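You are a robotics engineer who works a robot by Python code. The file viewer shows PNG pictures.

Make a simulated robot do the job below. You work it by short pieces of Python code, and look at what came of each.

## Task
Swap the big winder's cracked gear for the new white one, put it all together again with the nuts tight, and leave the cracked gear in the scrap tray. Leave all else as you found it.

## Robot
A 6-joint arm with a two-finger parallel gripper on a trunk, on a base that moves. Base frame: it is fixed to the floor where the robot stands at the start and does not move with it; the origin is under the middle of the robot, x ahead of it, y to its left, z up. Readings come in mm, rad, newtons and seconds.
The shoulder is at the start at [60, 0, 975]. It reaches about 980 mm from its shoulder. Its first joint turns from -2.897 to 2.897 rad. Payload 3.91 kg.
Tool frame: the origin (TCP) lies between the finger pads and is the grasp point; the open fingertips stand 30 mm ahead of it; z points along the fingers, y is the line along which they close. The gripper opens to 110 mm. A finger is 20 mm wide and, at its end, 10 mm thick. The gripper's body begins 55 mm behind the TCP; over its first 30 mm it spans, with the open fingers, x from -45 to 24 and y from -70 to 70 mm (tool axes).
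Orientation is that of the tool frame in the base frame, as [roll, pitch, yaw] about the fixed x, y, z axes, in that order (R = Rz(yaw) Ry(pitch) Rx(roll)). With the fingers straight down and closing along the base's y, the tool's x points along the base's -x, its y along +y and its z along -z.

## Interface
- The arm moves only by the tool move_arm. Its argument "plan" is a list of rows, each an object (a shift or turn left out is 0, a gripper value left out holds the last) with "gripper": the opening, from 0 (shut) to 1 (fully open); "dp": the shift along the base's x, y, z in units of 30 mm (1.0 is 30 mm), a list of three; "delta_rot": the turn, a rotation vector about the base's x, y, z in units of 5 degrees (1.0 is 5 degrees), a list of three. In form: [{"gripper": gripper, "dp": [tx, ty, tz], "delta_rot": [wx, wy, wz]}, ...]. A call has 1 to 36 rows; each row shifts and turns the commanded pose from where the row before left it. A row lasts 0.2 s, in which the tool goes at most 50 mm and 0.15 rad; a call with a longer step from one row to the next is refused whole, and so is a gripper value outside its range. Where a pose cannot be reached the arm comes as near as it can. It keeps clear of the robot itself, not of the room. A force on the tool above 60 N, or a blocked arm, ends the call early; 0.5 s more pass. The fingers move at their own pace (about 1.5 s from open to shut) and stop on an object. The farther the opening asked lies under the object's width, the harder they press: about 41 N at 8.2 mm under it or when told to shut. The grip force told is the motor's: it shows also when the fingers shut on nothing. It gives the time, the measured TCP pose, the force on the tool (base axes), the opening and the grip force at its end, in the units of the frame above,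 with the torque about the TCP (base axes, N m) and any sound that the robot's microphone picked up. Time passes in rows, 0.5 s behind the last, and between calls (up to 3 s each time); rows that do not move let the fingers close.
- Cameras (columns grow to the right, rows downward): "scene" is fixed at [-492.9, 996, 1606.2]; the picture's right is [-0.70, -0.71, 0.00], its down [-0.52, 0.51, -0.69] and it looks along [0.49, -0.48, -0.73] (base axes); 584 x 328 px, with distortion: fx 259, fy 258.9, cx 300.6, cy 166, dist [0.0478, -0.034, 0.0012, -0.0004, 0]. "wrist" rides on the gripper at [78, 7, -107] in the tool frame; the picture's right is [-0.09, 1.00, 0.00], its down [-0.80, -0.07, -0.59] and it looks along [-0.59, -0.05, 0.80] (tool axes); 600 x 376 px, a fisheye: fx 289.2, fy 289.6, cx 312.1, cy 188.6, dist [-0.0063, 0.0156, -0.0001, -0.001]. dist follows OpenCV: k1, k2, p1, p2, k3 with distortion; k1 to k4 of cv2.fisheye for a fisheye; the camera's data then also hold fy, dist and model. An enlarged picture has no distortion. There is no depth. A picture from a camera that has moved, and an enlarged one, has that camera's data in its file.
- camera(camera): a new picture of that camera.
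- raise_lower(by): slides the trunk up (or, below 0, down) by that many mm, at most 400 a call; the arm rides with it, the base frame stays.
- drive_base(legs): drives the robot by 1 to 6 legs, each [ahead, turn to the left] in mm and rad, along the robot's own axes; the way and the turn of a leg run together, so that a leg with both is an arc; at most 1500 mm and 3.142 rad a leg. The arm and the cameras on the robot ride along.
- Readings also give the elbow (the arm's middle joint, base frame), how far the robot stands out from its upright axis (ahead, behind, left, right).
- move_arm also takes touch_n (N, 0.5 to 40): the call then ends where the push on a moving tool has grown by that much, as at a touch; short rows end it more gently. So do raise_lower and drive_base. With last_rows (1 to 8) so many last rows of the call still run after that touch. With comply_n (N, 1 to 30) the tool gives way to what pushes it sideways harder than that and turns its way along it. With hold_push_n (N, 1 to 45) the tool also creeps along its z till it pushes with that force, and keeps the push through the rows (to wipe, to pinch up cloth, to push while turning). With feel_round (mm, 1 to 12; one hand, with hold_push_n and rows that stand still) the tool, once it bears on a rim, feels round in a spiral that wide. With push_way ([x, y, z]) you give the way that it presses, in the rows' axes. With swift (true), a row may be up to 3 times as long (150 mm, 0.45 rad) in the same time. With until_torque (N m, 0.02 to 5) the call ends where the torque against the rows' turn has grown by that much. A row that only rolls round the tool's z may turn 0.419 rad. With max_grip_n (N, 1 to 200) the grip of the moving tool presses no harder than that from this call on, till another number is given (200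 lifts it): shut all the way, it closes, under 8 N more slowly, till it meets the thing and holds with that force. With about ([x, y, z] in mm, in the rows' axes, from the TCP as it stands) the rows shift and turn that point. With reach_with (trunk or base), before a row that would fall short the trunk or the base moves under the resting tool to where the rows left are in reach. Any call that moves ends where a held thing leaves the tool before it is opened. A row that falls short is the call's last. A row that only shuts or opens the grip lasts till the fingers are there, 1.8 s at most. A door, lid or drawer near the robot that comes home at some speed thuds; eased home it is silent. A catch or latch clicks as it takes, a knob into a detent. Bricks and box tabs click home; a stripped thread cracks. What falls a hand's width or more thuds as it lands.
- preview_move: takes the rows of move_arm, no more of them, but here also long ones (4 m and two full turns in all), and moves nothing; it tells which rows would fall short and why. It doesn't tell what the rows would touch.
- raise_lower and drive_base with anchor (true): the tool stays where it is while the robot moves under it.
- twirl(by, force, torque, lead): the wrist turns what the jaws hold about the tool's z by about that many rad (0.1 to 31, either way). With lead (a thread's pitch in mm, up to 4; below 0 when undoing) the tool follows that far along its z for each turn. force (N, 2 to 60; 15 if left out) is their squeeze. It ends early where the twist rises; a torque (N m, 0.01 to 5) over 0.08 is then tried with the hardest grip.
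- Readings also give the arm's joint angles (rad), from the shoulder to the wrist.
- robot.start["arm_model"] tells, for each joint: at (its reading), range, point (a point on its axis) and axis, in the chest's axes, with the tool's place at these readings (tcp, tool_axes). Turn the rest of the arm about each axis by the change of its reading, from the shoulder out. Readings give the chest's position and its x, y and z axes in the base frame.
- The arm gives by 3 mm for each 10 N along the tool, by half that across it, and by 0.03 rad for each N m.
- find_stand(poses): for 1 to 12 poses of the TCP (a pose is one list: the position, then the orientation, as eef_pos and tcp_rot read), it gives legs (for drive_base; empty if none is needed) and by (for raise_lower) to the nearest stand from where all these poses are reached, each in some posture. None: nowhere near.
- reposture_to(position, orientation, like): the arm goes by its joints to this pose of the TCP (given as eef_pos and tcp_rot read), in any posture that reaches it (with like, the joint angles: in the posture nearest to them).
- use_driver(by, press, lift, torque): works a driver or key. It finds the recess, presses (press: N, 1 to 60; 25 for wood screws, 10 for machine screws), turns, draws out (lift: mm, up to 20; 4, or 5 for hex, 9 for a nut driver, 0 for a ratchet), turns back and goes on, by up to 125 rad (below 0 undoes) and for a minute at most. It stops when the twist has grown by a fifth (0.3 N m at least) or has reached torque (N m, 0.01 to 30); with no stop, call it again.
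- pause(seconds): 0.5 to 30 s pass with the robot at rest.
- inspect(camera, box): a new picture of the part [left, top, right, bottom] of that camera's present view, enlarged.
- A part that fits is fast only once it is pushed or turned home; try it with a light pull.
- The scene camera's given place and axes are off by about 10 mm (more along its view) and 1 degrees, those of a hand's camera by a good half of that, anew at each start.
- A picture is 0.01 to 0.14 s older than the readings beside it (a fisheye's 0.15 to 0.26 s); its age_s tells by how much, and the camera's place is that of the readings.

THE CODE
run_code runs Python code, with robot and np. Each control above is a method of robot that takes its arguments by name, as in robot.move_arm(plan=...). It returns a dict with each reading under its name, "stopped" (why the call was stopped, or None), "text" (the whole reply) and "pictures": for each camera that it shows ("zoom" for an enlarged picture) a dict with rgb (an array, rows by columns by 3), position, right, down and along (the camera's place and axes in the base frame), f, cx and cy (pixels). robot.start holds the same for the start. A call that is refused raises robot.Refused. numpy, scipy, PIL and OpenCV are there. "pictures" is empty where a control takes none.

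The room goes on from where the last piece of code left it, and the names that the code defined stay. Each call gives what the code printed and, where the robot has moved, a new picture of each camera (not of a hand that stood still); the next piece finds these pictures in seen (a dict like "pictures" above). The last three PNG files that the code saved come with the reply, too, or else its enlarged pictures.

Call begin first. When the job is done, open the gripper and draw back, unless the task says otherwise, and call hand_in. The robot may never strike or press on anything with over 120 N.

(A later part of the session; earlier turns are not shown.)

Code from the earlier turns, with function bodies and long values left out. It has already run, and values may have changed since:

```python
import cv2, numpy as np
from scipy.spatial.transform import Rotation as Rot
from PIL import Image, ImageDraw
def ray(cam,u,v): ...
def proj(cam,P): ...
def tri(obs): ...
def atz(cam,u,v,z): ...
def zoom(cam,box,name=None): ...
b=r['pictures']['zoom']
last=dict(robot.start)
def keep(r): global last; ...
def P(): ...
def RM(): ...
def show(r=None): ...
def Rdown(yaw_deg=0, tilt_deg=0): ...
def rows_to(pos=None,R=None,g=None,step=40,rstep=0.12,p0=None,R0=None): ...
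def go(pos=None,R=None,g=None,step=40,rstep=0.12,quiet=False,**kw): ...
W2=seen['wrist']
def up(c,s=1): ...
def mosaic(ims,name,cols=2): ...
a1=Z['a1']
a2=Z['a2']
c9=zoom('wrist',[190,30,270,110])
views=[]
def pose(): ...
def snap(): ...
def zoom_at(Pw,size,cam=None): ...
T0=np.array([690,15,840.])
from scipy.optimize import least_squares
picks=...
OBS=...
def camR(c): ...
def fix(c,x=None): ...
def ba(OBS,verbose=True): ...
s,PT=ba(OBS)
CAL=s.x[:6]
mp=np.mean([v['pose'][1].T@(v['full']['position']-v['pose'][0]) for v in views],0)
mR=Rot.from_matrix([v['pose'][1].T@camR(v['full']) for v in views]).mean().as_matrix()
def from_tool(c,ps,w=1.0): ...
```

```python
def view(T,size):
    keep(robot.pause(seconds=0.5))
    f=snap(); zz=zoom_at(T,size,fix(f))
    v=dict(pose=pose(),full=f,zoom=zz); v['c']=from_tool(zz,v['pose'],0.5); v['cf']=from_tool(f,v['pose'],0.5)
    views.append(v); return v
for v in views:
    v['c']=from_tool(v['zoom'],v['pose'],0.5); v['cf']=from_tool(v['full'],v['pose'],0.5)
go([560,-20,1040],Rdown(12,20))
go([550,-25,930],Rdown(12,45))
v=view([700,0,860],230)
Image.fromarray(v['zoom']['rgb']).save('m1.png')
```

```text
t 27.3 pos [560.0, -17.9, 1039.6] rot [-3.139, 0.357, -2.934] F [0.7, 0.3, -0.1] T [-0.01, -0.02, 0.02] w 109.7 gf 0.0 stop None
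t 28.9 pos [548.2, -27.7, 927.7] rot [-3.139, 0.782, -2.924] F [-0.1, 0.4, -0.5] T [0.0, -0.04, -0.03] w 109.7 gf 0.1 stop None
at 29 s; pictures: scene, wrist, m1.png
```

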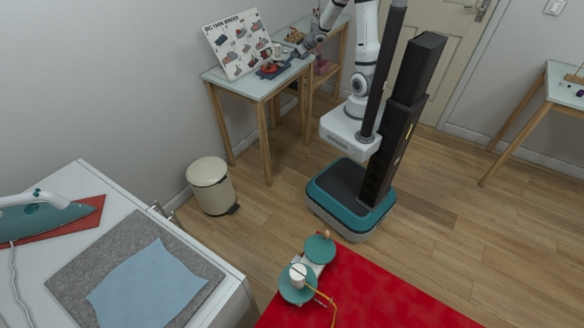

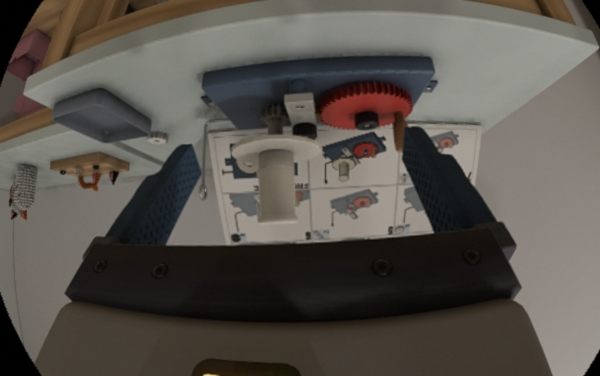

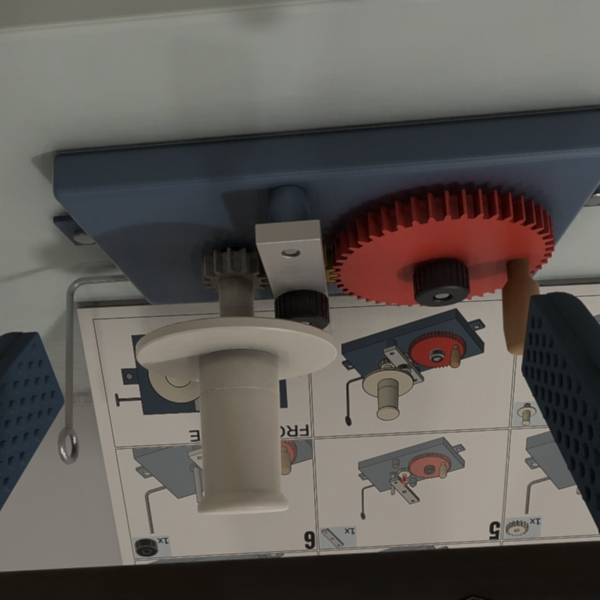

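```python
v7=v
v8=view([690,20,850],130)
go([560,-25,860],Rdown(12,55))
v9=view([700,-10,860],170)
v10=view([690,20,845],130)
mosaic([Image.fromarray(x['zoom']['rgb']) for x in (v8,v9,v10)],'m1.png',2)
```

```text
t 30.8 pos [559.4, -25.4, 862.6] rot [-3.141, 0.96, -2.931] F [0.3, 0.5, 0.1] T [0.0, -0.03, -0.02] w 109.7 gf 0.2 stop None
at 32 s; pictures: scene, wrist, m1.png
```

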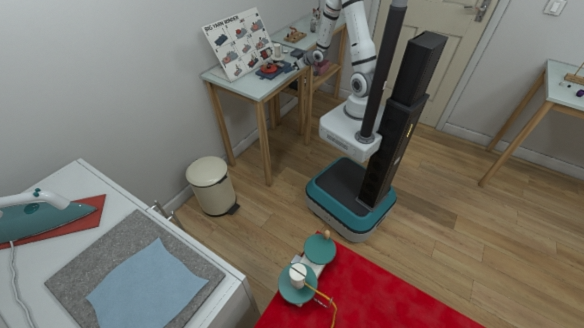

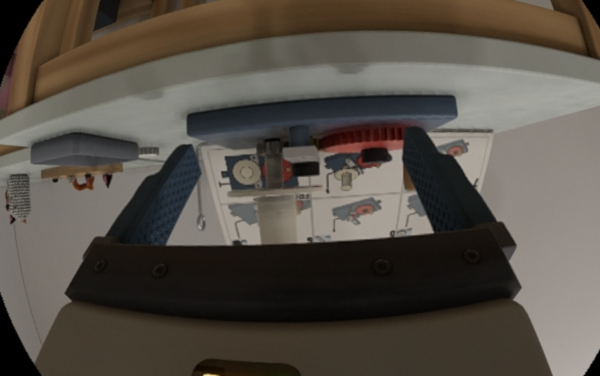

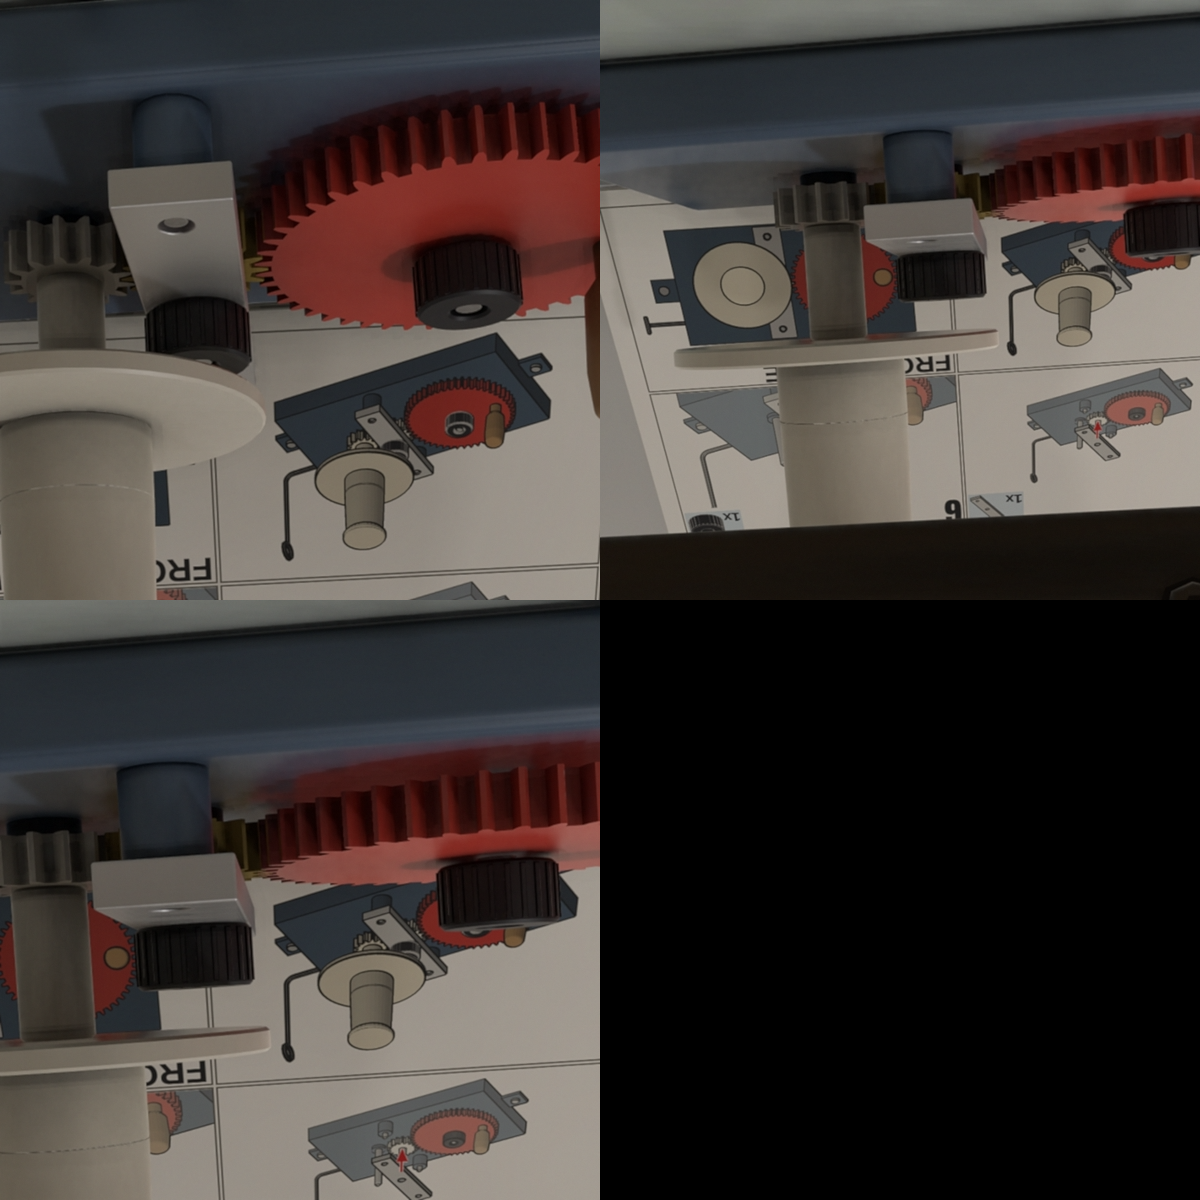

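```python
V=views
OBS=[]
for v,pk in zip(views,picks):
    for n,(u,w) in pk.items(): OBS.append((n,v['c'],u%600,w%600))
OBS+= [('A',a1,380,281),('B',a1,223,224),('C',a1,286,384),('D',a1,514,206),('E',a1,87,321),('G',a1,246,499.5),('C',c9,406,121),('G',c9,386,357)]
OBS+= [('B',v8['c'],177,223),('A',v8['c'],468,309),('I',V[0]['c'],211,561),('I',V[5]['c'],224,510),('I',V[6]['c'],210,529),('I',v9['c'],283,277),('I',v10['c'],117,359),('I',c9,433,348),('I',a1,272,496),('I',V[1]['c'],408,550),('I',V[3]['c'],51,467),('E',v7['c'],85,237)]
s,PT=ba(OBS); CAL=s.x[:6]
for (n,c,u,v),e in zip(OBS,s.fun[:-6].reshape(-1,2)): print(n,e.round(1),end='; ')
def C(v): return fix(v['c'])
def CF(v): return fix(v['cf'])
O=(PT['B']+PT['C'])/2; print('\nidler',O)
ex=PT['C']-PT['B']; ex[2]=0; print(np.linalg.norm(ex)); ex/=np.linalg.norm(ex); ey=np.array([-ex[1],ex[0],0]); print(np.degrees(np.arctan2(ex[1],ex[0])))
O[2]=0
def loc(p): d=np.array(p)-O; return np.array([d@ex,d@ey,d[2]])
def wor(a,b,z): return O+a*ex+b*ey+np.array([0,0,z])
for n in PT: print(n,loc(PT[n]))
def atx(cam,u,v,a):
    o,d=ray(cam,u,v); t=(a-(o-O)@ex)/(d@ex); return loc(o+t*d)
c=C(v10)
for n,(u,w,a) in dict(bar_tl=(94,305,-60),bar_tr=(239,297,-60),bar_bl=(92,262,-60),bar_br=(237,254,-60),post_b=(163,163,-56),nutL=(137,380,0),nutR=(254,374,0),nut_top=(196,389,-11),nut_bot=(196,324,-11),fl_R=(270,440,0),pin_top=(45,287,-13),pin_bot=(45,231,-13),red_top=(500,227,-48),red_bot=(500,169,-48),rn_top=(500,322,-11),rn_bot=(500,258,-11),rnL=(438,300,0),rnR=(559,300,0)).items(): print(n,atx(c,u,w,a))
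c=C(v7)
for n,(u,w,a) in dict(spL=(198,508,0),spR=(289,503,0),bodyL=(202,470,0),bodyR=(281,470,0),flL=(135,357,0),flR=(339,347,0),eye=(68,447,35)).items(): print(n,atx(c,u,w,a))
print('spooltop',loc(tri([(C(V[0]),153,457),(C(V[1]),214,526),(C(V[2]),314,536),(C(V[3]),154,359),(C(V[4]),242,286),(C(V[5]),187,433),(C(V[6]),131,358)])[0]))
print('eye',loc(tri([(C(V[5]),30,460),(C(v7),68,447),(fix(a1),35,485)])[0]))
print('handle',loc(tri([(C(V[0]),478,358),(C(V[1]),431,203),(C(V[2]),275,138),(C(V[4]),291,524),(C(V[6]),498,271)])[0]))
```

```text
cal [7.284 3.407 6.455] [ 0.122  0.026 -0.509] rms 0.37671742251237716 sd [0.343 0.374 0.365] [0.049 0.048 0.051]
A [686.786  62.734 848.144] [0.16  0.147 0.403]
B [653.008 -10.189 844.252] [0.152 0.137 0.395]
C [747.023   9.944 844.822] [0.242 0.16  0.555]
D [671.075 134.51  807.095] [0.258 0.294 0.873]
E [ 721.817 -100.41   805.849] [0.22  0.194 0.419]
G [826.8   -22.184 844.389] [0.563 0.227 0.787]
I [823.72   -6.598 845.717] [0.274 0.179 0.315]
A [-0.2 -0.3]; B [-0.1 -0.3]; C [-0.4 -0.1]; D [-0.7  0.4]; E [ 0.2 -0.1]; G [ 0.6 -0.3]; A [-0.   0.2]; B [0.2 0.1]; C [-0.2  0.2]; D [-0.1  0.1]; G [-0.5  0. ]; A [ 0.  -0.6]; B [-0.1 -0.3]; C [-0.  -0.3]; A [ 0.2 -0.2]; B [0.3 0. ]; D [0.6 0.4]; E [0.4 0.3]; G [-0.  -0.1]; A [-0.3 -0. ]; B [-0.2 -0.3]; C [0.1 0.1]; E [ 0.4 -0.2]; A [-0.9  0. ]; B [-0.9 -0.4]; D [-0.7 -0.2]; E [-1.  -0.5]; G [-0.8  0.5]; A [-0.1 -0. ]; B [0.  0.1]; C [-0.1 -0.1]; D [-0.1 -0.1]; E [0.1 0.7]; G [0.5 0.1]; A [ 0.4 -0.3]; B [ 0.8 -0.1]; C [0.5 0.4]; D [ 1.1 -0.2]; E [ 0.6 -0. ]; G [0.4 0.5]; C [-0.  -0.2]; G [-0.2 -0.4]; B [0.  0.5]; A [0.3 0.5]; I [-0.2 -0.3]; I [-0.1  0.6]; I [ 0.6 -0.1]; I [-0.2  0.4]; I [-0.3 -0.5]; I [-0.1 -0.1]; I [0.2 0.2]; I [-0.   0.2]; I [ 0.4 -0.2]; E [-0.2  0.2]; 
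idler [700.016  -0.122 844.537]
96.14690966941164
12.086797247141108
A [  0.226  64.233 848.144]
B [-48.073  -0.    844.252]
C [ 48.073   0.    844.822]
D [ -0.108 137.708 807.095]
E [   0.318 -102.629  805.849]
G [119.354 -48.12  844.389]
I [119.606 -32.235 845.717]
bar_tl [-60.    -11.636 845.584]
bar_tr [-60.     12.382 845.862]
bar_bl [-60.    -11.512 838.488]
bar_br [-60.     12.487 838.81 ]
post_b [-56.      0.92  822.294]
nutL [  0.    -12.267 856.609]
nutR [  0.     12.699 856.912]
nut_top [-11.     0.96 859.53]
nut_bot [-11.      1.785 846.326]
fl_R [ -0.     15.231 871.095]
pin_top [-13.    -28.303 836.97 ]
pin_bot [-13.    -27.562 825.659]
red_top [-48.     57.502 835.789]
red_bot [-48.     58.061 825.892]
rn_top [-11.     62.961 849.932]
rn_bot [-11.     63.684 837.122]
rnL [  0.     52.245 843.851]
rnR [  0.     77.305 845.517]
spL [ -0.    -50.41  937.936]
spR [ -0.     -9.958 937.929]
bodyL [  0.    -48.235 921.167]
bodyR [ -0.    -12.865 923.194]
flL [  0.    -78.313 866.966]
flR [ -0.     15.959 868.669]
eye [  35.    -125.616  901.371]
spooltop [ -0.026 -30.359 939.044]
eye [  33.597 -124.559  901.747]
handle [ -0.308  99.057 873.177]
at 32 s; pictures: none, as the robot has not moved
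```

```python
YW=np.degrees(np.arctan2(ex[1],ex[0]))
go([545,-25,960],Rdown(YW,40))
go([560,-25,1040],Rdown(YW,0))
go(wor(-10,-190,1020),Rdown(YW,0))
va=view(wor(40,-200,810),230)
go(wor(-20,190,1020),Rdown(YW,0))
vb=view(wor(0,200,805),300)
mosaic([Image.fromarray(x['zoom']['rgb']) for x in (va,vb)],'m1.png',2)
mosaic([Image.fromarray(x['full']['rgb']) for x in (va,vb)],'m2.png',2)
```

```text
t 33.4 pos [545.3, -26.7, 958.3] rot [3.141, 0.695, -2.933] F [-0.1, -0.7, -0.1] T [-0.02, 0.03, -0.02] w 109.7 gf 0.0 stop None
t 35.3 pos [560.1, -23.9, 1041.7] rot [-3.138, 0.002, -2.928] F [0.1, 0.1, -0.5] T [-0.03, 0.02, 0.01] w 109.7 gf 0.0 stop None
t 36.9 pos [729.3, -187.7, 1017.0] rot [3.135, -0.002, -2.934] F [0.6, 0.4, 0.5] T [-0.02, 0.0, -0.01] w 109.7 gf 0.0 stop None
t 39.8 pos [641.0, 180.9, 1021.4] rot [-3.139, 0.0, -2.926] F [-0.2, 0.1, 0.9] T [0.06, -0.02, 0.02] w 109.7 gf 0.0 stop None
at 40 s; pictures: scene, wrist, m1.png, m2.png
```

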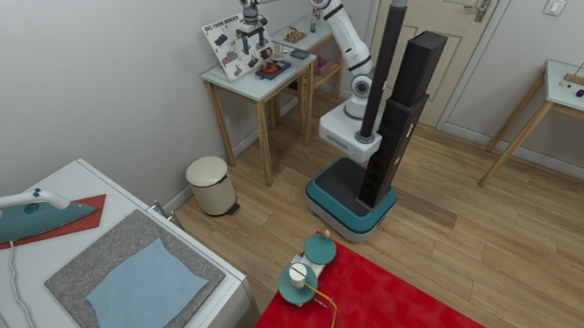

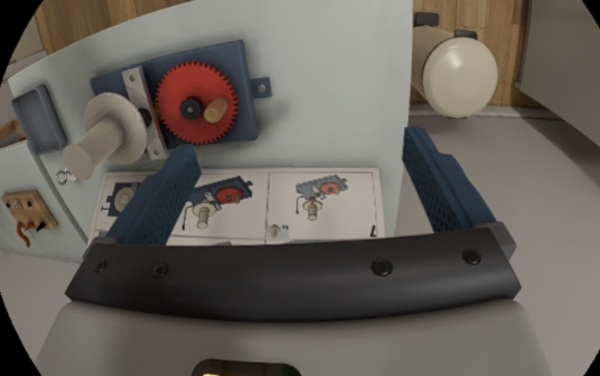

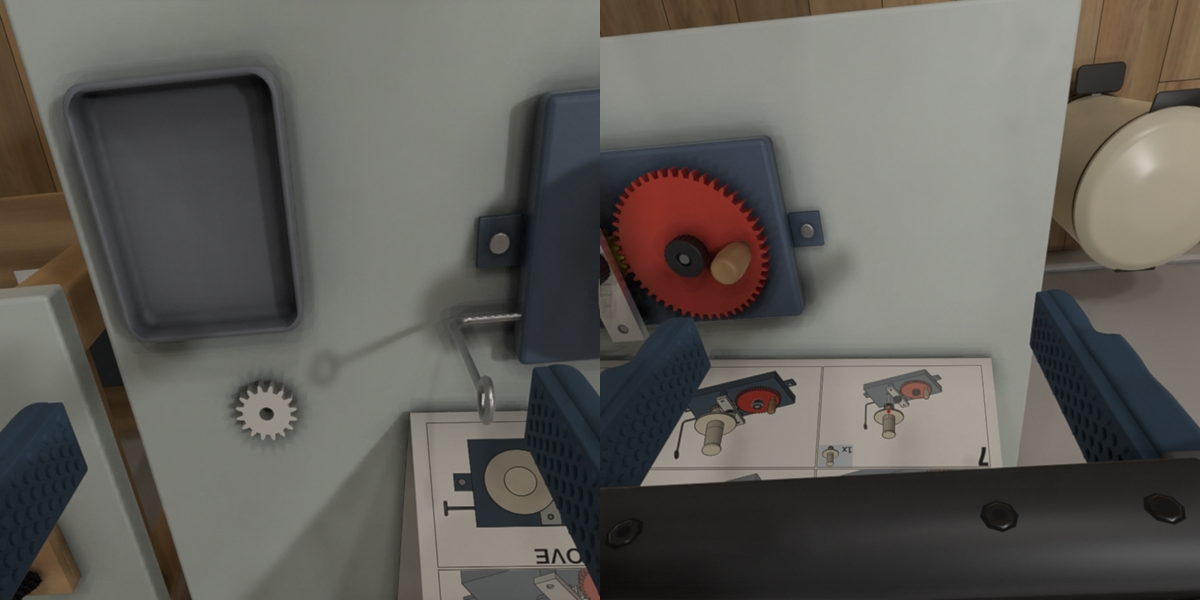

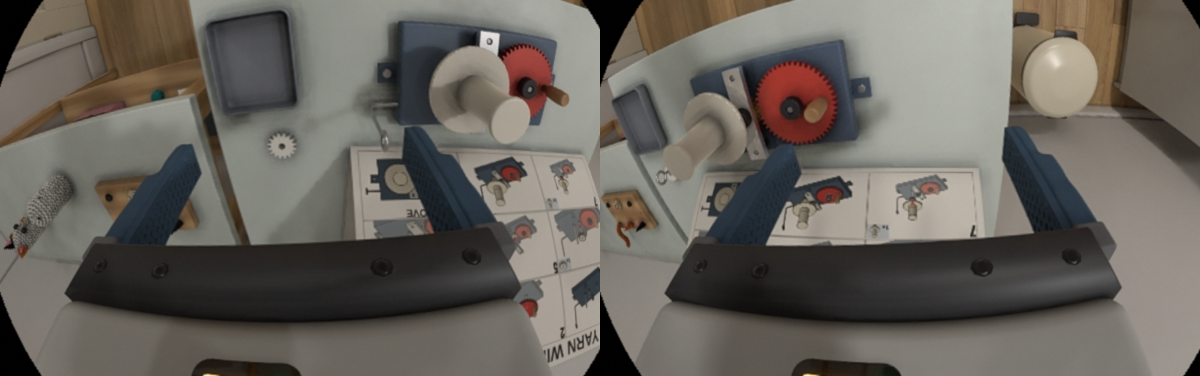

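```python
c=C(va)
for n,(u,w,z) in dict(gear=(266,413,814),gearL=(235,413,814),gearR=(298,412,814),tray1=(66,88,826),tray2=(275,66,826),tray3=(303,330,826),tray4=(130,342,826),edge1=(10,0,804),edge2=(190,598,804),boardc=(411,412,806)).items(): print(n,loc(atz(c,u,w,z)))
c=C(vb)
for n,(u,w,z) in dict(corner=(480,2,804),e1=(0,40,804),e2=(420,440,804),boardc=(391,358,806)).items(): print(n,loc(atz(c,u,w,z)))
print('board top',loc(tri([(fix(W2),215,212),(CF(va),362,376)])[0]))
c=CF(va)
CMD=[wor(-20,190,1020),Rdown(YW,0)]
r=keep(robot.move_arm(plan=[{'gripper':0}]));show()
r=keep(robot.pause(seconds=1));show()
z1=zoom('wrist',[240,90,370,250],'closed')
```

```text
gear [  78.508 -227.937  814.   ]
gearL [  77.013 -245.536  814.   ]
gearR [  79.418 -209.699  814.   ]
tray1 [ -79.968 -284.59   826.   ]
tray2 [ -79.905 -199.649  826.   ]
tray3 [  27.653 -200.577  826.   ]
tray4 [  26.414 -288.8    826.   ]
edge1 [-110.448 -305.071  804.   ]
edge2 [ 230.738 -308.221  804.   ]
boardc [  89.178 -144.82   806.   ]
corner [-109.593  308.052  804.   ]
e1 [-113.864   37.346  804.   ]
e2 [216.409 308.448 804.   ]
boardc [117.148 273.544 806.   ]
board top [ 232.091 -152.652 1048.542]
t 42.0 pos [640.8, 180.9, 1021.8] rot [-3.14, -0.001, -2.926] F [0.3, 0.3, -0.2] T [0.0, 0.04, 0.0] w 0.2 gf 25.2 stop None
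t 43.0 pos [641.1, 181.0, 1021.5] rot [-3.14, -0.001, -2.926] F [-0.6, -0.2, 0.6] T [0.03, 0.04, -0.01] w 0.2 gf 25.1 stop None
at 43 s; pictures: scene, wrist, 093_zoom.png
```

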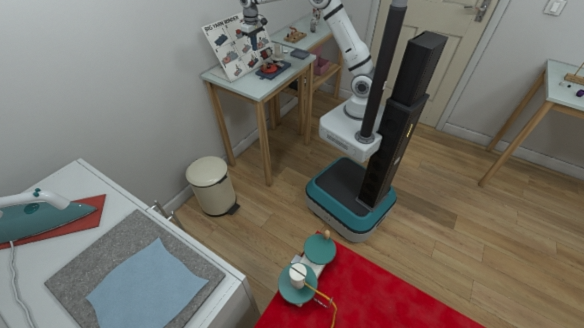

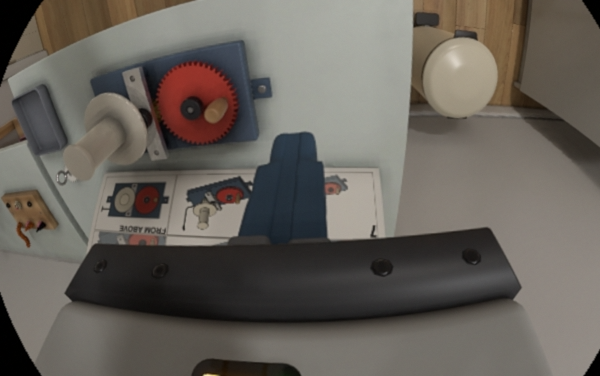

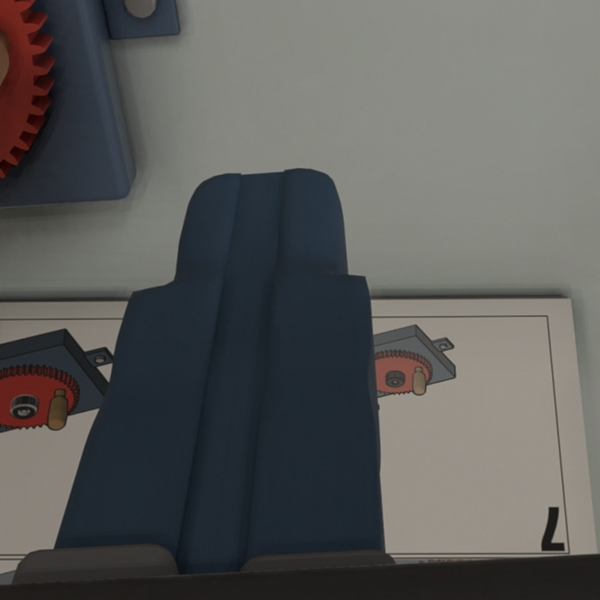

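```python
def toolcam(c):
    d=dict(c); d['position']=mp+mR@CAL[:3]; M=mR@Rot.from_rotvec(CAL[3:6]).as_matrix()
    d['right'],d['down'],d['along']=M[:,0],M[:,1],M[:,2]; return d
tc=toolcam(z1); print(tc['position'])
def atplane(cam,u,v,ax,val):
    o,d=ray(cam,u,v); return o+d*(val-o[ax])/d[ax]
for n,(u,w) in dict(tip=(262,173),padL=(241,174),padR=(284,171),tipL=(190,205),tipR=(340,195),stepL=(132,293),stepR=(366,276),nL=(175,280),nR=(347,275),baseL=(57,547),baseR=(384,550),mid=(212,570)).items():
    print(n,atplane(tc,u,w,0,10))
print(proj(tc,[10,0,30]))
def mv(pos=None,R=None,g=None,step=40,rstep=0.12,quiet=False,settle=0,**kw):
    # from the commanded pose that I track
    pos=CMD[0] if pos is None else np.array(pos,float); R=CMD[1] if R is None else R
    rows=rows_to(pos,R,g,step,rstep,CMD[0],CMD[1])+[{} if g is None else {'gripper':g}]*settle
    rows=[x if x else {'dp':[0,0,0]} for x in rows]
    while rows:
        r=keep(robot.move_arm(plan=rows[:36],**kw)); rows=rows[36:]
        if r['stopped']: break
    if r['stopped']: CMD[0],CMD[1]=P().copy(),RM().copy()
    else: CMD[0],CMD[1]=pos.copy(),R.copy()
    if not quiet: st()
    return r
def st():
    e=np.degrees(Rot.from_matrix(RM()@Rdown(YW).T).as_rotvec()); e=np.array([e@ex,e@ey,e[2]])
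    F=np.array(last['contact_force']); T=np.array(last['wrist_torque'])
    print('t',last['t'],'loc',loc(P()).round(1),'cmd',loc(CMD[0]).round(1),'rot',e.round(2),'F',np.array([F@ex,F@ey,F[2]]).round(1),'T',np.array([T@ex,T@ey,T[2]]).round(2),'w',last['grip_width'],'gf',last['gripper_force'],'stop',last['stopped'])
def wait(s=0.5): keep(robot.pause(seconds=s)); st()
st()
mv(wor(-50,200,900),settle=2); wait()
for i in range(3):
    mv(wor(-50,200,920),settle=2); mv(wor(-50,200,900),settle=2)
```

```text
[  69.941   13.286 -103.94 ]
tip [10.    -1.126 24.401]
padL [10.    -4.001 24.561]
padR [10.     1.863 24.532]
tipL [ 10.    -10.055  16.369]
tipR [10.     9.422 16.205]
stepL [ 10.    -14.307  -4.597]
stepR [10.    12.259 -4.275]
nL [10.    -9.661 -2.354]
nR [10.    10.126 -3.784]
baseL [ 10.    -14.244 -44.107]
baseR [ 10.     12.649 -46.378]
mid [ 10.     -1.01  -47.561]
[272.277 154.922]
t 43.0 loc [ -19.7  189.4 1021.5] cmd [ -20.  190. 1020.] rot [-0.09  0.06  0.27] F [-0.6 -0.1  0.6] T [ 0.04  0.03 -0.01] w 0.2 gf 25.1 stop None
t 44.6 loc [-49.9 202.2 901.8] cmd [-50. 200. 900.] rot [-0.09  0.06  0.27] F [-0.3 -0.3  0.7] T [ 0.02  0.02 -0.01] w 0.2 gf 25.0 stop None
t 45.1 loc [-49.8 202.1 901.9] cmd [-50. 200. 900.] rot [-0.09  0.06  0.27] F [-0.5  0.4 -0.5] T [0. 0. 0.] w 0.2 gf 24.9 stop None
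t 45.8 loc [-49.1 202.5 919.9] cmd [-50. 200. 920.] rot [-0.09  0.06  0.27] F [ 0.1 -0.3  0.5] T [ 0.02 -0.01 -0.04] w 0.2 gf 24.7 stop None
t 46.5 loc [-49.3 200.4 900.9] cmd [-50. 200. 900.] rot [-0.09  0.06  0.27] F [-0.8  0.1  0.9] T [0.   0.02 0.02] w 0.2 gf 25.4 stop None
t 47.4 loc [-50.5 199.7 923.1] cmd [-50. 200. 920.] rot [-0.09  0.06  0.27] F [-0.4 -0.3  0.1] T [-0.02 -0.02 -0.03] w 0.2 gf 24.8 stop None
t 48.0 loc [-50.2 201.3 901.6] cmd [-50. 200. 900.] rot [-0.09  0.06  0.27] F [-0.3  0.3 -0.6] T [-0.05  0.01  0.03] w 0.2 gf 25.1 stop None
t 48.7 loc [-49.5 200.9 921.1] cmd [-50. 200. 920.] rot [-0.09  0.06  0.27] F [ 0.2 -0.4 -0.6] T [0.   0.01 0.01] w 0.2 gf 25.3 stop None
t 49.4 loc [-49.7 200.8 902.3] cmd [-50. 200. 900.] rot [-0.09  0.06  0.27] F [ 0.  -0.3  0. ] T [ 0.03 -0.02  0.02] w 0.2 gf 25.1 stop None
at 49 s; pictures: scene, wrist
```

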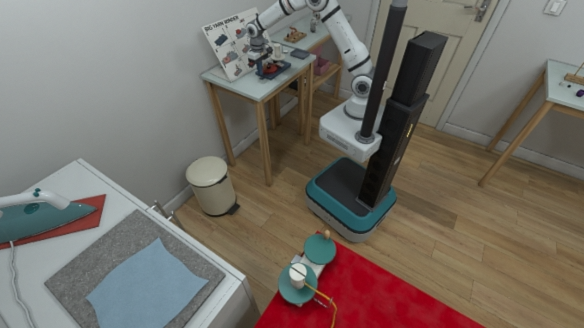

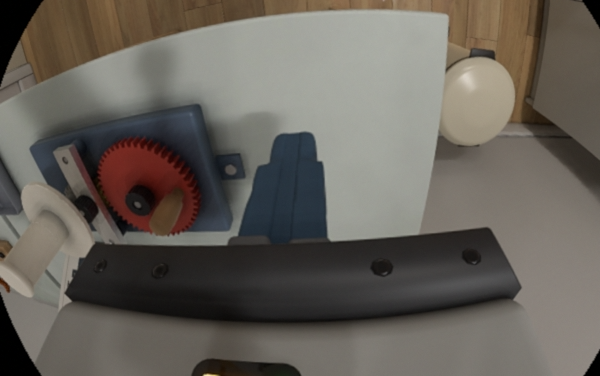

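```python
mv(wor(-50,200,845),settle=2)
log=[]
z=845
while z>822:
    z-=1.5
    mv(wor(-50,200,z),settle=3,quiet=True)
    F=last['contact_force']; print(z,loc(P()).round(1),F)
    if F[2]>4: break
mv(wor(-50,200,z-1),settle=3)
mv(wor(-50,200,850),settle=2)
```

```text
t 50.3 loc [-50.2 201.6 845.8] cmd [-50. 200. 845.] rot [-0.09  0.06  0.27] F [-1.2 -0.  -0.3] T [-0.02 -0.01  0.  ] w 0.2 gf 25.2 stop None
843.5 [-49.1 199.9 845.2] [0.3, -0.5, -0.5]
842.0 [-49.  199.7 843.8] [-0.7, 0.0, -0.8]
840.5 [-48.4 201.3 842.1] [0.3, 0.4, 0.5]
839.0 [-49.2 200.9 840.8] [0.3, 0.8, 0.0]
837.5 [-48.3 200.2 840.4] [0.5, 0.5, 0.2]
836.0 [-49.2 201.3 837.9] [0.3, -0.2, -0.8]
834.5 [-48.4 200.7 836.4] [-0.2, -0.2, 0.6]
833.0 [-48.6 201.8 836.3] [0.0, -0.9, -0.8]
831.5 [-49.3 200.2 834.4] [-1.0, -0.1, -1.6]
830.0 [-49.4 199.7 834.2] [0.5, -0.9, 0.5]
828.5 [-49.  200.6 830.6] [-0.8, 0.2, 0.6]
827.0 [-48.4 200.3 829.5] [-1.6, -0.5, -1.1]
825.5 [-48.4 200.3 829.5] [-0.4, -0.4, 3.4]
824.0 [-48.4 200.3 829.5] [-0.3, -0.5, 6.3]
t 63.9 loc [-48.4 200.3 829.5] cmd [-50. 200. 823.] rot [0.03 0.06 0.21] F [-1.2 -0.6  9.4] T [-0.02  0.09 -0.01] w 0.2 gf 25.2 stop None
t 64.6 loc [-47.3 201.4 851.5] cmd [-50. 200. 850.] rot [-0.09  0.06  0.21] F [-0.5 -0.4  0.2] T [-0.02  0.02  0.03] w 0.2 gf 24.7 stop None
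at 65 s; pictures: scene, wrist
```

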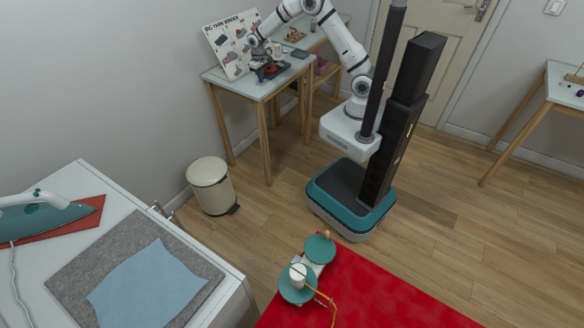

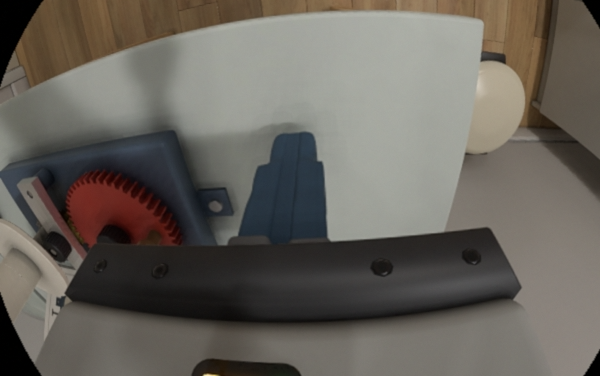

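```python
mv(wor(-50,200,900),g=1,settle=8); wait()
zl=zoom('wrist',[140,130,220,210]); zr=zoom('wrist',[385,115,465,195])
mosaic([Image.fromarray(zl['rgb']),Image.fromarray(zr['rgb'])],'m1.png',2)
mv(g=0.3,settle=6); wait()
zm=zoom('wrist',[215,100,375,260])
mosaic([Image.fromarray(zm['rgb']).resize((1200,1200),Image.LANCZOS)],'m2.png',1)
```

```text
t 66.7 loc [-47.7 201.3 901.6] cmd [-50. 200. 900.] rot [-0.09 -0.    0.21] F [ 0.9 -0.7 -0.5] T [ 0.02  0.04 -0.01] w 109.8 gf 0.0 stop None
t 67.2 loc [-47.7 201.3 901.6] cmd [-50. 200. 900.] rot [-0.09 -0.    0.21] F [ 0.3 -0.6 -0.9] T [0.   0.   0.02] w 109.8 gf 0.1 stop None
t 69.8 loc [-48.  200.8 901.6] cmd [-50. 200. 900.] rot [-0.09 -0.    0.21] F [-0.3  0.2  0.6] T [-0.04  0.02  0.01] w 33.3 gf 0.0 stop None
t 70.3 loc [-48.  200.8 901.6] cmd [-50. 200. 900.] rot [-0.09 -0.    0.21] F [ 0.1 -0.1 -0.1] T [ 0.02  0.01 -0.01] w 33.3 gf 0.1 stop None
at 70 s; pictures: scene, wrist, m1.png, m2.png
```

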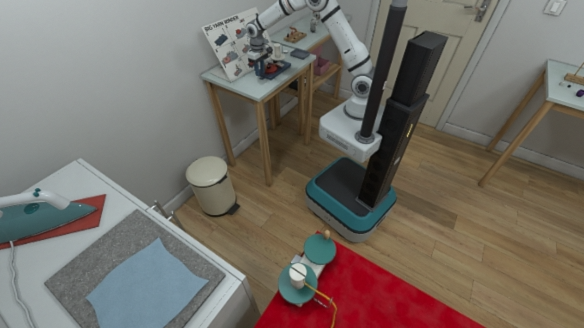

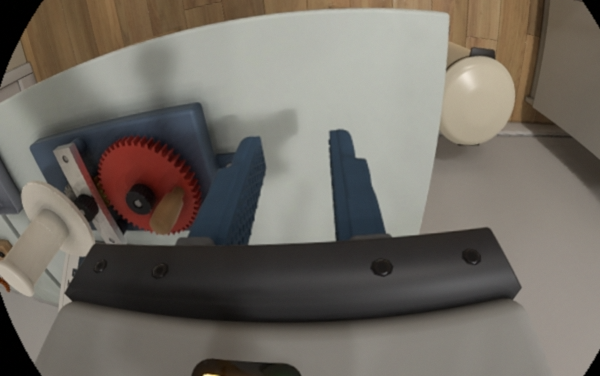

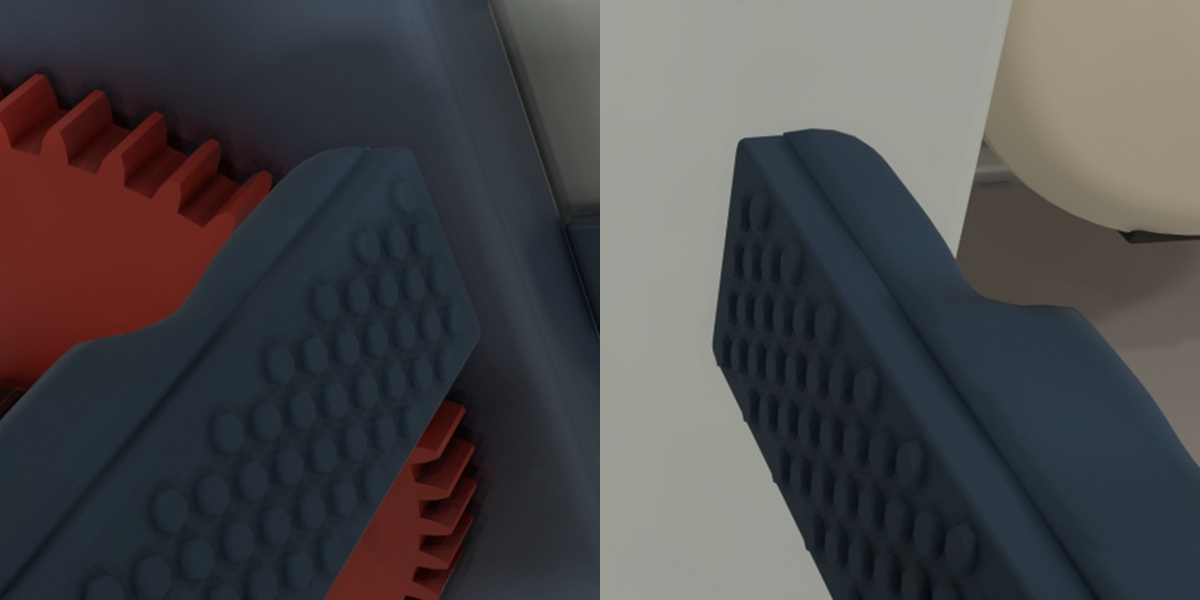

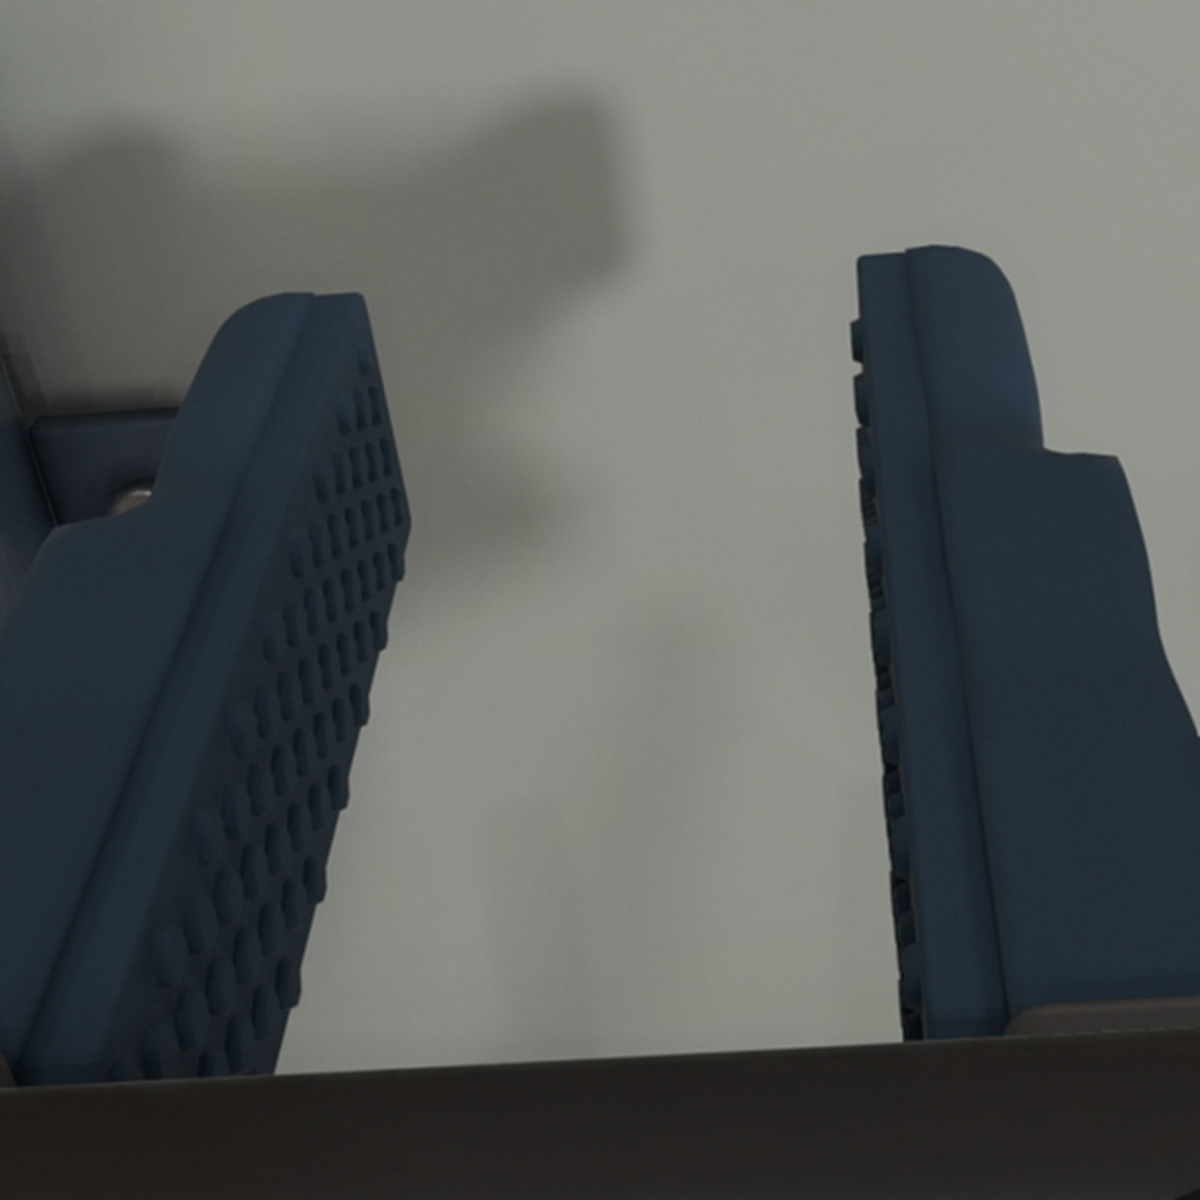

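```python
def shifted(c,dy):
    d=toolcam(c); d['position']=d['position']+np.array([0,dy,0]); return d
for dy0 in (0,1.05):
    g=0.0
    near=tri([(shifted(zl,54.9+dy0),412,148),(shifted(zr,-54.9+dy0),139,139),(shifted(zm,16.65+dy0),181,146),(shifted(zm,-16.65+dy0),429,128),(shifted(z1,dy0),262,173)])
    far=tri([(shifted(zl,54.9+dy0),481,334),(shifted(zr,-54.9+dy0),113,351),(shifted(zm,16.65+dy0),205,262)])
    print(near,far)
print(tri([(shifted(zl,54.9),369,148),(shifted(zm,16.65),157,146.5),(shifted(z1,0),241,174)]))
print(tri([(shifted(zr,-54.9),183,134),(shifted(zm,-16.65),453,125),(shifted(z1,0),284,171)]))
```

```text
(array([ 9.92 , -0.874, 24.444]), array([0.377, 0.088, 0.521, 0.485, 0.264])) (array([-9.1  , -0.974, 24.417]), array([0.304, 0.148, 0.419]))
(array([ 9.92 ,  0.176, 24.444]), array([0.377, 0.088, 0.521, 0.485, 0.264])) (array([-9.1  ,  0.076, 24.417]), array([0.304, 0.148, 0.419]))
(array([10.145, -4.249, 24.255]), array([0.156, 0.432, 0.287]))
(array([10.551,  2.317, 23.514]), array([0.182, 0.528, 0.367]))
at 70 s; pictures: none, as the robot has not moved
```

```python
FING=[('n',zl,54.9,412,148),('n',zr,-54.9,139,139),('n',zm,16.65,181,146),('n',zm,-16.65,429,128),('n',z1,0,262,173),('f',zl,54.9,481,334),('f',zr,-54.9,113,351),('f',zm,16.65,205,262)]
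def ba2(OBS,verbose=True,sp=0.5,sr=0.0012,sm=0.2):
    names=sorted({o[0] for o in OBS}); key=lambda c:tuple(np.round(c['position'],2))
    cams=sorted({key(o[1]) for o in OBS}); ci={k:i for i,k in enumerate(cams)}
    P0=np.array([tri([(fix(c),u,v) for n,c,u,v in OBS if n==m])[0] for m in names]); nP=P0.size
    def res(x):
        Ps=dict(zip(names,x[8:8+nP].reshape(-1,3))); E=x[8+nP:].reshape(-1,6); out=[]
        for n,c,u,v in OBS:
            cc=fix(c,x[:6]+E[ci[key(c)]]); out+=list((proj(cc,Ps[n])-[u,v])*np.linalg.norm(Ps[n]-cc['position'])/cc['f']/sm)
        M=mR@Rot.from_rotvec(x[3:6]).as_matrix()
        for n,c,dy,u,v in FING:
            d=dict(c); d['position']=mp+mR@x[:3]+[0,dy,0]; d['right'],d['down'],d['along']=M.T
            Q=np.array([x[6] if n=='n' else -x[6],0,x[7]])
            out+=list((proj(d,Q)-[u,v])*150/c['f']/0.35)
        return np.r_[out,x[:3]/6,x[3:6]/0.012,(E[:,:3]/sp).ravel(),(E[:,3:]/sr).ravel()]
    x0=np.r_[CAL,9.5,24.4,P0.ravel(),np.zeros(6*len(cams))]
    s=least_squares(res,x0,x_scale=np.r_[1,1,1,.003,.003,.003,1,1,np.ones(nP),np.tile([1,1,1,.003,.003,.003],len(cams))])
    sd=np.sqrt(np.diag(np.linalg.inv(s.jac.T@s.jac)))
    if verbose:
        print('cal',s.x[:3],np.degrees(s.x[3:6]),'fing',s.x[6:8],'chi',np.sqrt(np.sum(s.fun**2)/(len(s.fun)-len(s.x))),'sd',sd[:3],np.degrees(sd[3:6]))
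        for i,n in enumerate(names): print(n,s.x[8+3*i:11+3*i],loc(s.x[8+3*i:11+3*i]),sd[8+3*i:11+3*i])
    return s,dict(zip(names,s.x[8:8+nP].reshape(-1,3)))
OBS+=[('E',va['c'],499,243),('A',vb['c'],84.5,259),('C',vb['c'],22.5,329),('D',vb['c'],207,230.5)]
s,PT=ba2(OBS); CAL=s.x[:6]
print('base near top edge',loc(atz(C(V[6]),270,95,822)),loc(atz(C(V[2]),150,250,822)))
print('base bottom edge',atx(C(v10),300,27,-57),atx(C(v9),300,33,-57),atx(C(v7),300,133,-57))
print('tab corner',loc(tri([(C(V[0]),549,271),(C(V[1]),469,51),(C(V[6]),579,197),(C(V[5]),506,271)])[0]))
print('board corner',loc(tri([(C(V[0]),14,491),(C(V[2]),478,545),(C(V[5]),58,450),(C(va),411,412),(C(v7),78,308)])[0]))
print('gear',tri([(C(va),266,413),(fix(a2),398,419),(CF(V[6]),157,139.5)]))
```

```text
cal [8.612 2.117 8.258] [-0.004 -0.157 -0.46 ] fing [ 9.528 26.503] chi 1.0619229722323555 sd [0.257 0.654 0.764] [0.079 0.078 0.084]
A [686.877  62.945 848.249] [  0.358  64.421 848.249] [0.299 0.276 0.713]
B [653.126  -9.516 844.446] [-47.817   0.633 844.446] [0.291 0.274 0.685]
C [746.806  10.31  844.548] [ 47.937   0.404 844.548] [0.329 0.297 0.694]
D [671.535 134.196 807.01 ] [  0.276 137.305 807.01 ] [0.386 0.34  0.845]
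E [721.344 -99.46  806.507] [   0.055 -101.602  806.507] [0.368 0.351 0.728]
G [826.151 -21.946 844.307] [118.769 -47.752 844.307] [0.505 0.377 0.807]
I [823.336  -6.511 845.334] [119.249 -32.069 845.334] [0.438 0.366 0.702]
base near top edge [-60.382  16.829 822.   ] [-63.296  53.74  822.   ]
base bottom edge [-57.     25.716 801.69 ] [-57.     -0.709 800.371] [-57.      6.955 800.646]
tab corner [-11.192 147.175 802.938]
board corner [  90.926 -144.792  803.602]
gear (array([ 826.137, -205.953,  809.737]), array([0.475, 1.987, 2.417]))
at 70 s; pictures: none, as the robot has not moved
```

```python
O=(PT['B']+PT['C'])/2; O[2]=0; YW=11.95
ex=np.array([np.cos(np.radians(YW)),np.sin(np.radians(YW)),0]); ey=np.array([-ex[1],ex[0],0])
def RL(yaw=0,tilt=0): return Rdown(YW+yaw,tilt)
def campose(c):
    R=camR(c)@mR.T; return np.array(c['position'])-R@mp,R
def sync(n=4,amp=3,verbose=True,d=(0,0,1)):
    base=CMD[0].copy(); E=[];Er=[]; d=np.array(d,float)
    for i in range(n):
        mv(base+d*amp*(n-1-i),settle=2,quiet=True)
        pc,Rc=campose(snap())
        E+=[P()-CMD[0],pc-CMD[0]]; Er+=[Rot.from_matrix(RM()@CMD[1].T).as_rotvec(),Rot.from_matrix(Rc@CMD[1].T).as_rotvec()]
    E=np.array(E); Er=np.array(Er); e=E.mean(0); er=Er.mean(0)
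    if verbose: print('sync off',np.array([e@ex,e@ey,e[2]]).round(2),'sd',E.std(0).round(2),'eef-cam',(E[0::2]-E[1::2]).mean(0).round(2),'rot',np.degrees(er).round(2),np.degrees(Er.std(0)).round(2))
    CMD[0]=CMD[0]+e; CMD[1]=Rot.from_rotvec(er).as_matrix()@CMD[1]
def look(T,size):
    # picture whose pose comes from the tracked command, in base frame
    f=snap(); zz=zoom_at(T,size,fix(f)); c=from_tool(zz,(CMD[0],CMD[1]),1.0)
    v=dict(pose=(CMD[0].copy(),CMD[1].copy()),full=f,zoom=zz,c=c,cf=from_tool(f,(CMD[0],CMD[1]),1.0)); return v
def circ(ctr,r,n=90): 
    t=np.linspace(0,2*np.pi,n); return [np.array(ctr)+r*(np.cos(a)*ex+np.sin(a)*ey) for a in t]
def overlay(v,polys,name=None,s=2,col=(0,255,0)):
    im=Image.fromarray(v['zoom']['rgb']); im=im.resize((im.width*s,im.height*s),Image.LANCZOS); d=ImageDraw.Draw(im); c=C(v)
    for pl in polys:
        q=[tuple((proj(c,p)+0.5)*s-0.5) for p in pl]
        if len(q)==1: d.ellipse([q[0][0]-2,q[0][1]-2,q[0][0]+2,q[0][1]+2],outline=col)
        else: d.line(q,fill=col,width=1)
    if name: im.save(name)
    return im
mv(wor(-50,200,1010),RL(),g=0.6)
mv(wor(0,-30,990),RL(),settle=2)
sync(5); mv(wor(0,-30,990),RL(),settle=2); sync(5); mv(wor(0,-30,990),RL(),settle=2)
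v=look(wor(0,-30,890),200)
overlay(v,[circ(wor(0,-30,936),20),circ(wor(0,-30,872),46),[wor(-48,0,844.5)],[wor(0,64,848.2)]],'m1.png')
```

```text
t 71.4 loc [ -48.7  204.  1013.7] cmd [ -50.  200. 1010.] rot [-0.15 -0.23 -0.17] F [-0.1  0.2 -0.3] T [ 0.04  0.04 -0.01] w 66.1 gf 0.0 stop None
t 73.3 loc [  0.2 -27.4 992.1] cmd [  0. -30. 990.] rot [-0.15 -0.23 -0.17] F [-0.2 -0.1  0.7] T [-0.05 -0.01 -0.01] w 66.1 gf 0.1 stop None
sync off [0.53 1.8  3.11] sd [1.03 0.73 0.92] eef-cam [ 0.75 -0.    0.22] rot [-0.04 -0.22 -0.16] [0.06 0.06 0.03]
t 78.1 loc [ -0.4 -30.9 989.6] cmd [  0. -30. 990.] rot [-0.09 -0.23  0.29] F [ 0.4 -0.8  0.1] T [-0.01  0.01  0.01] w 66.1 gf 0.1 stop None
sync off [ 0.69 -0.66 -0.47] sd [0.57 0.75 0.82] eef-cam [-0.18 -0.84 -0.06] rot [-0.04 -0.18  0.31] [0.03 0.07 0.05]
t 82.4 loc [  1.3 -31.2 990.9] cmd [  0. -30. 990.] rot [ 0.15  0.69 -0.06] F [-0.  -0.5  0.2] T [ 0.01 -0.   -0.06] w 66.1 gf 0.0 stop None
at 82 s; pictures: scene, wrist, m1.png
```

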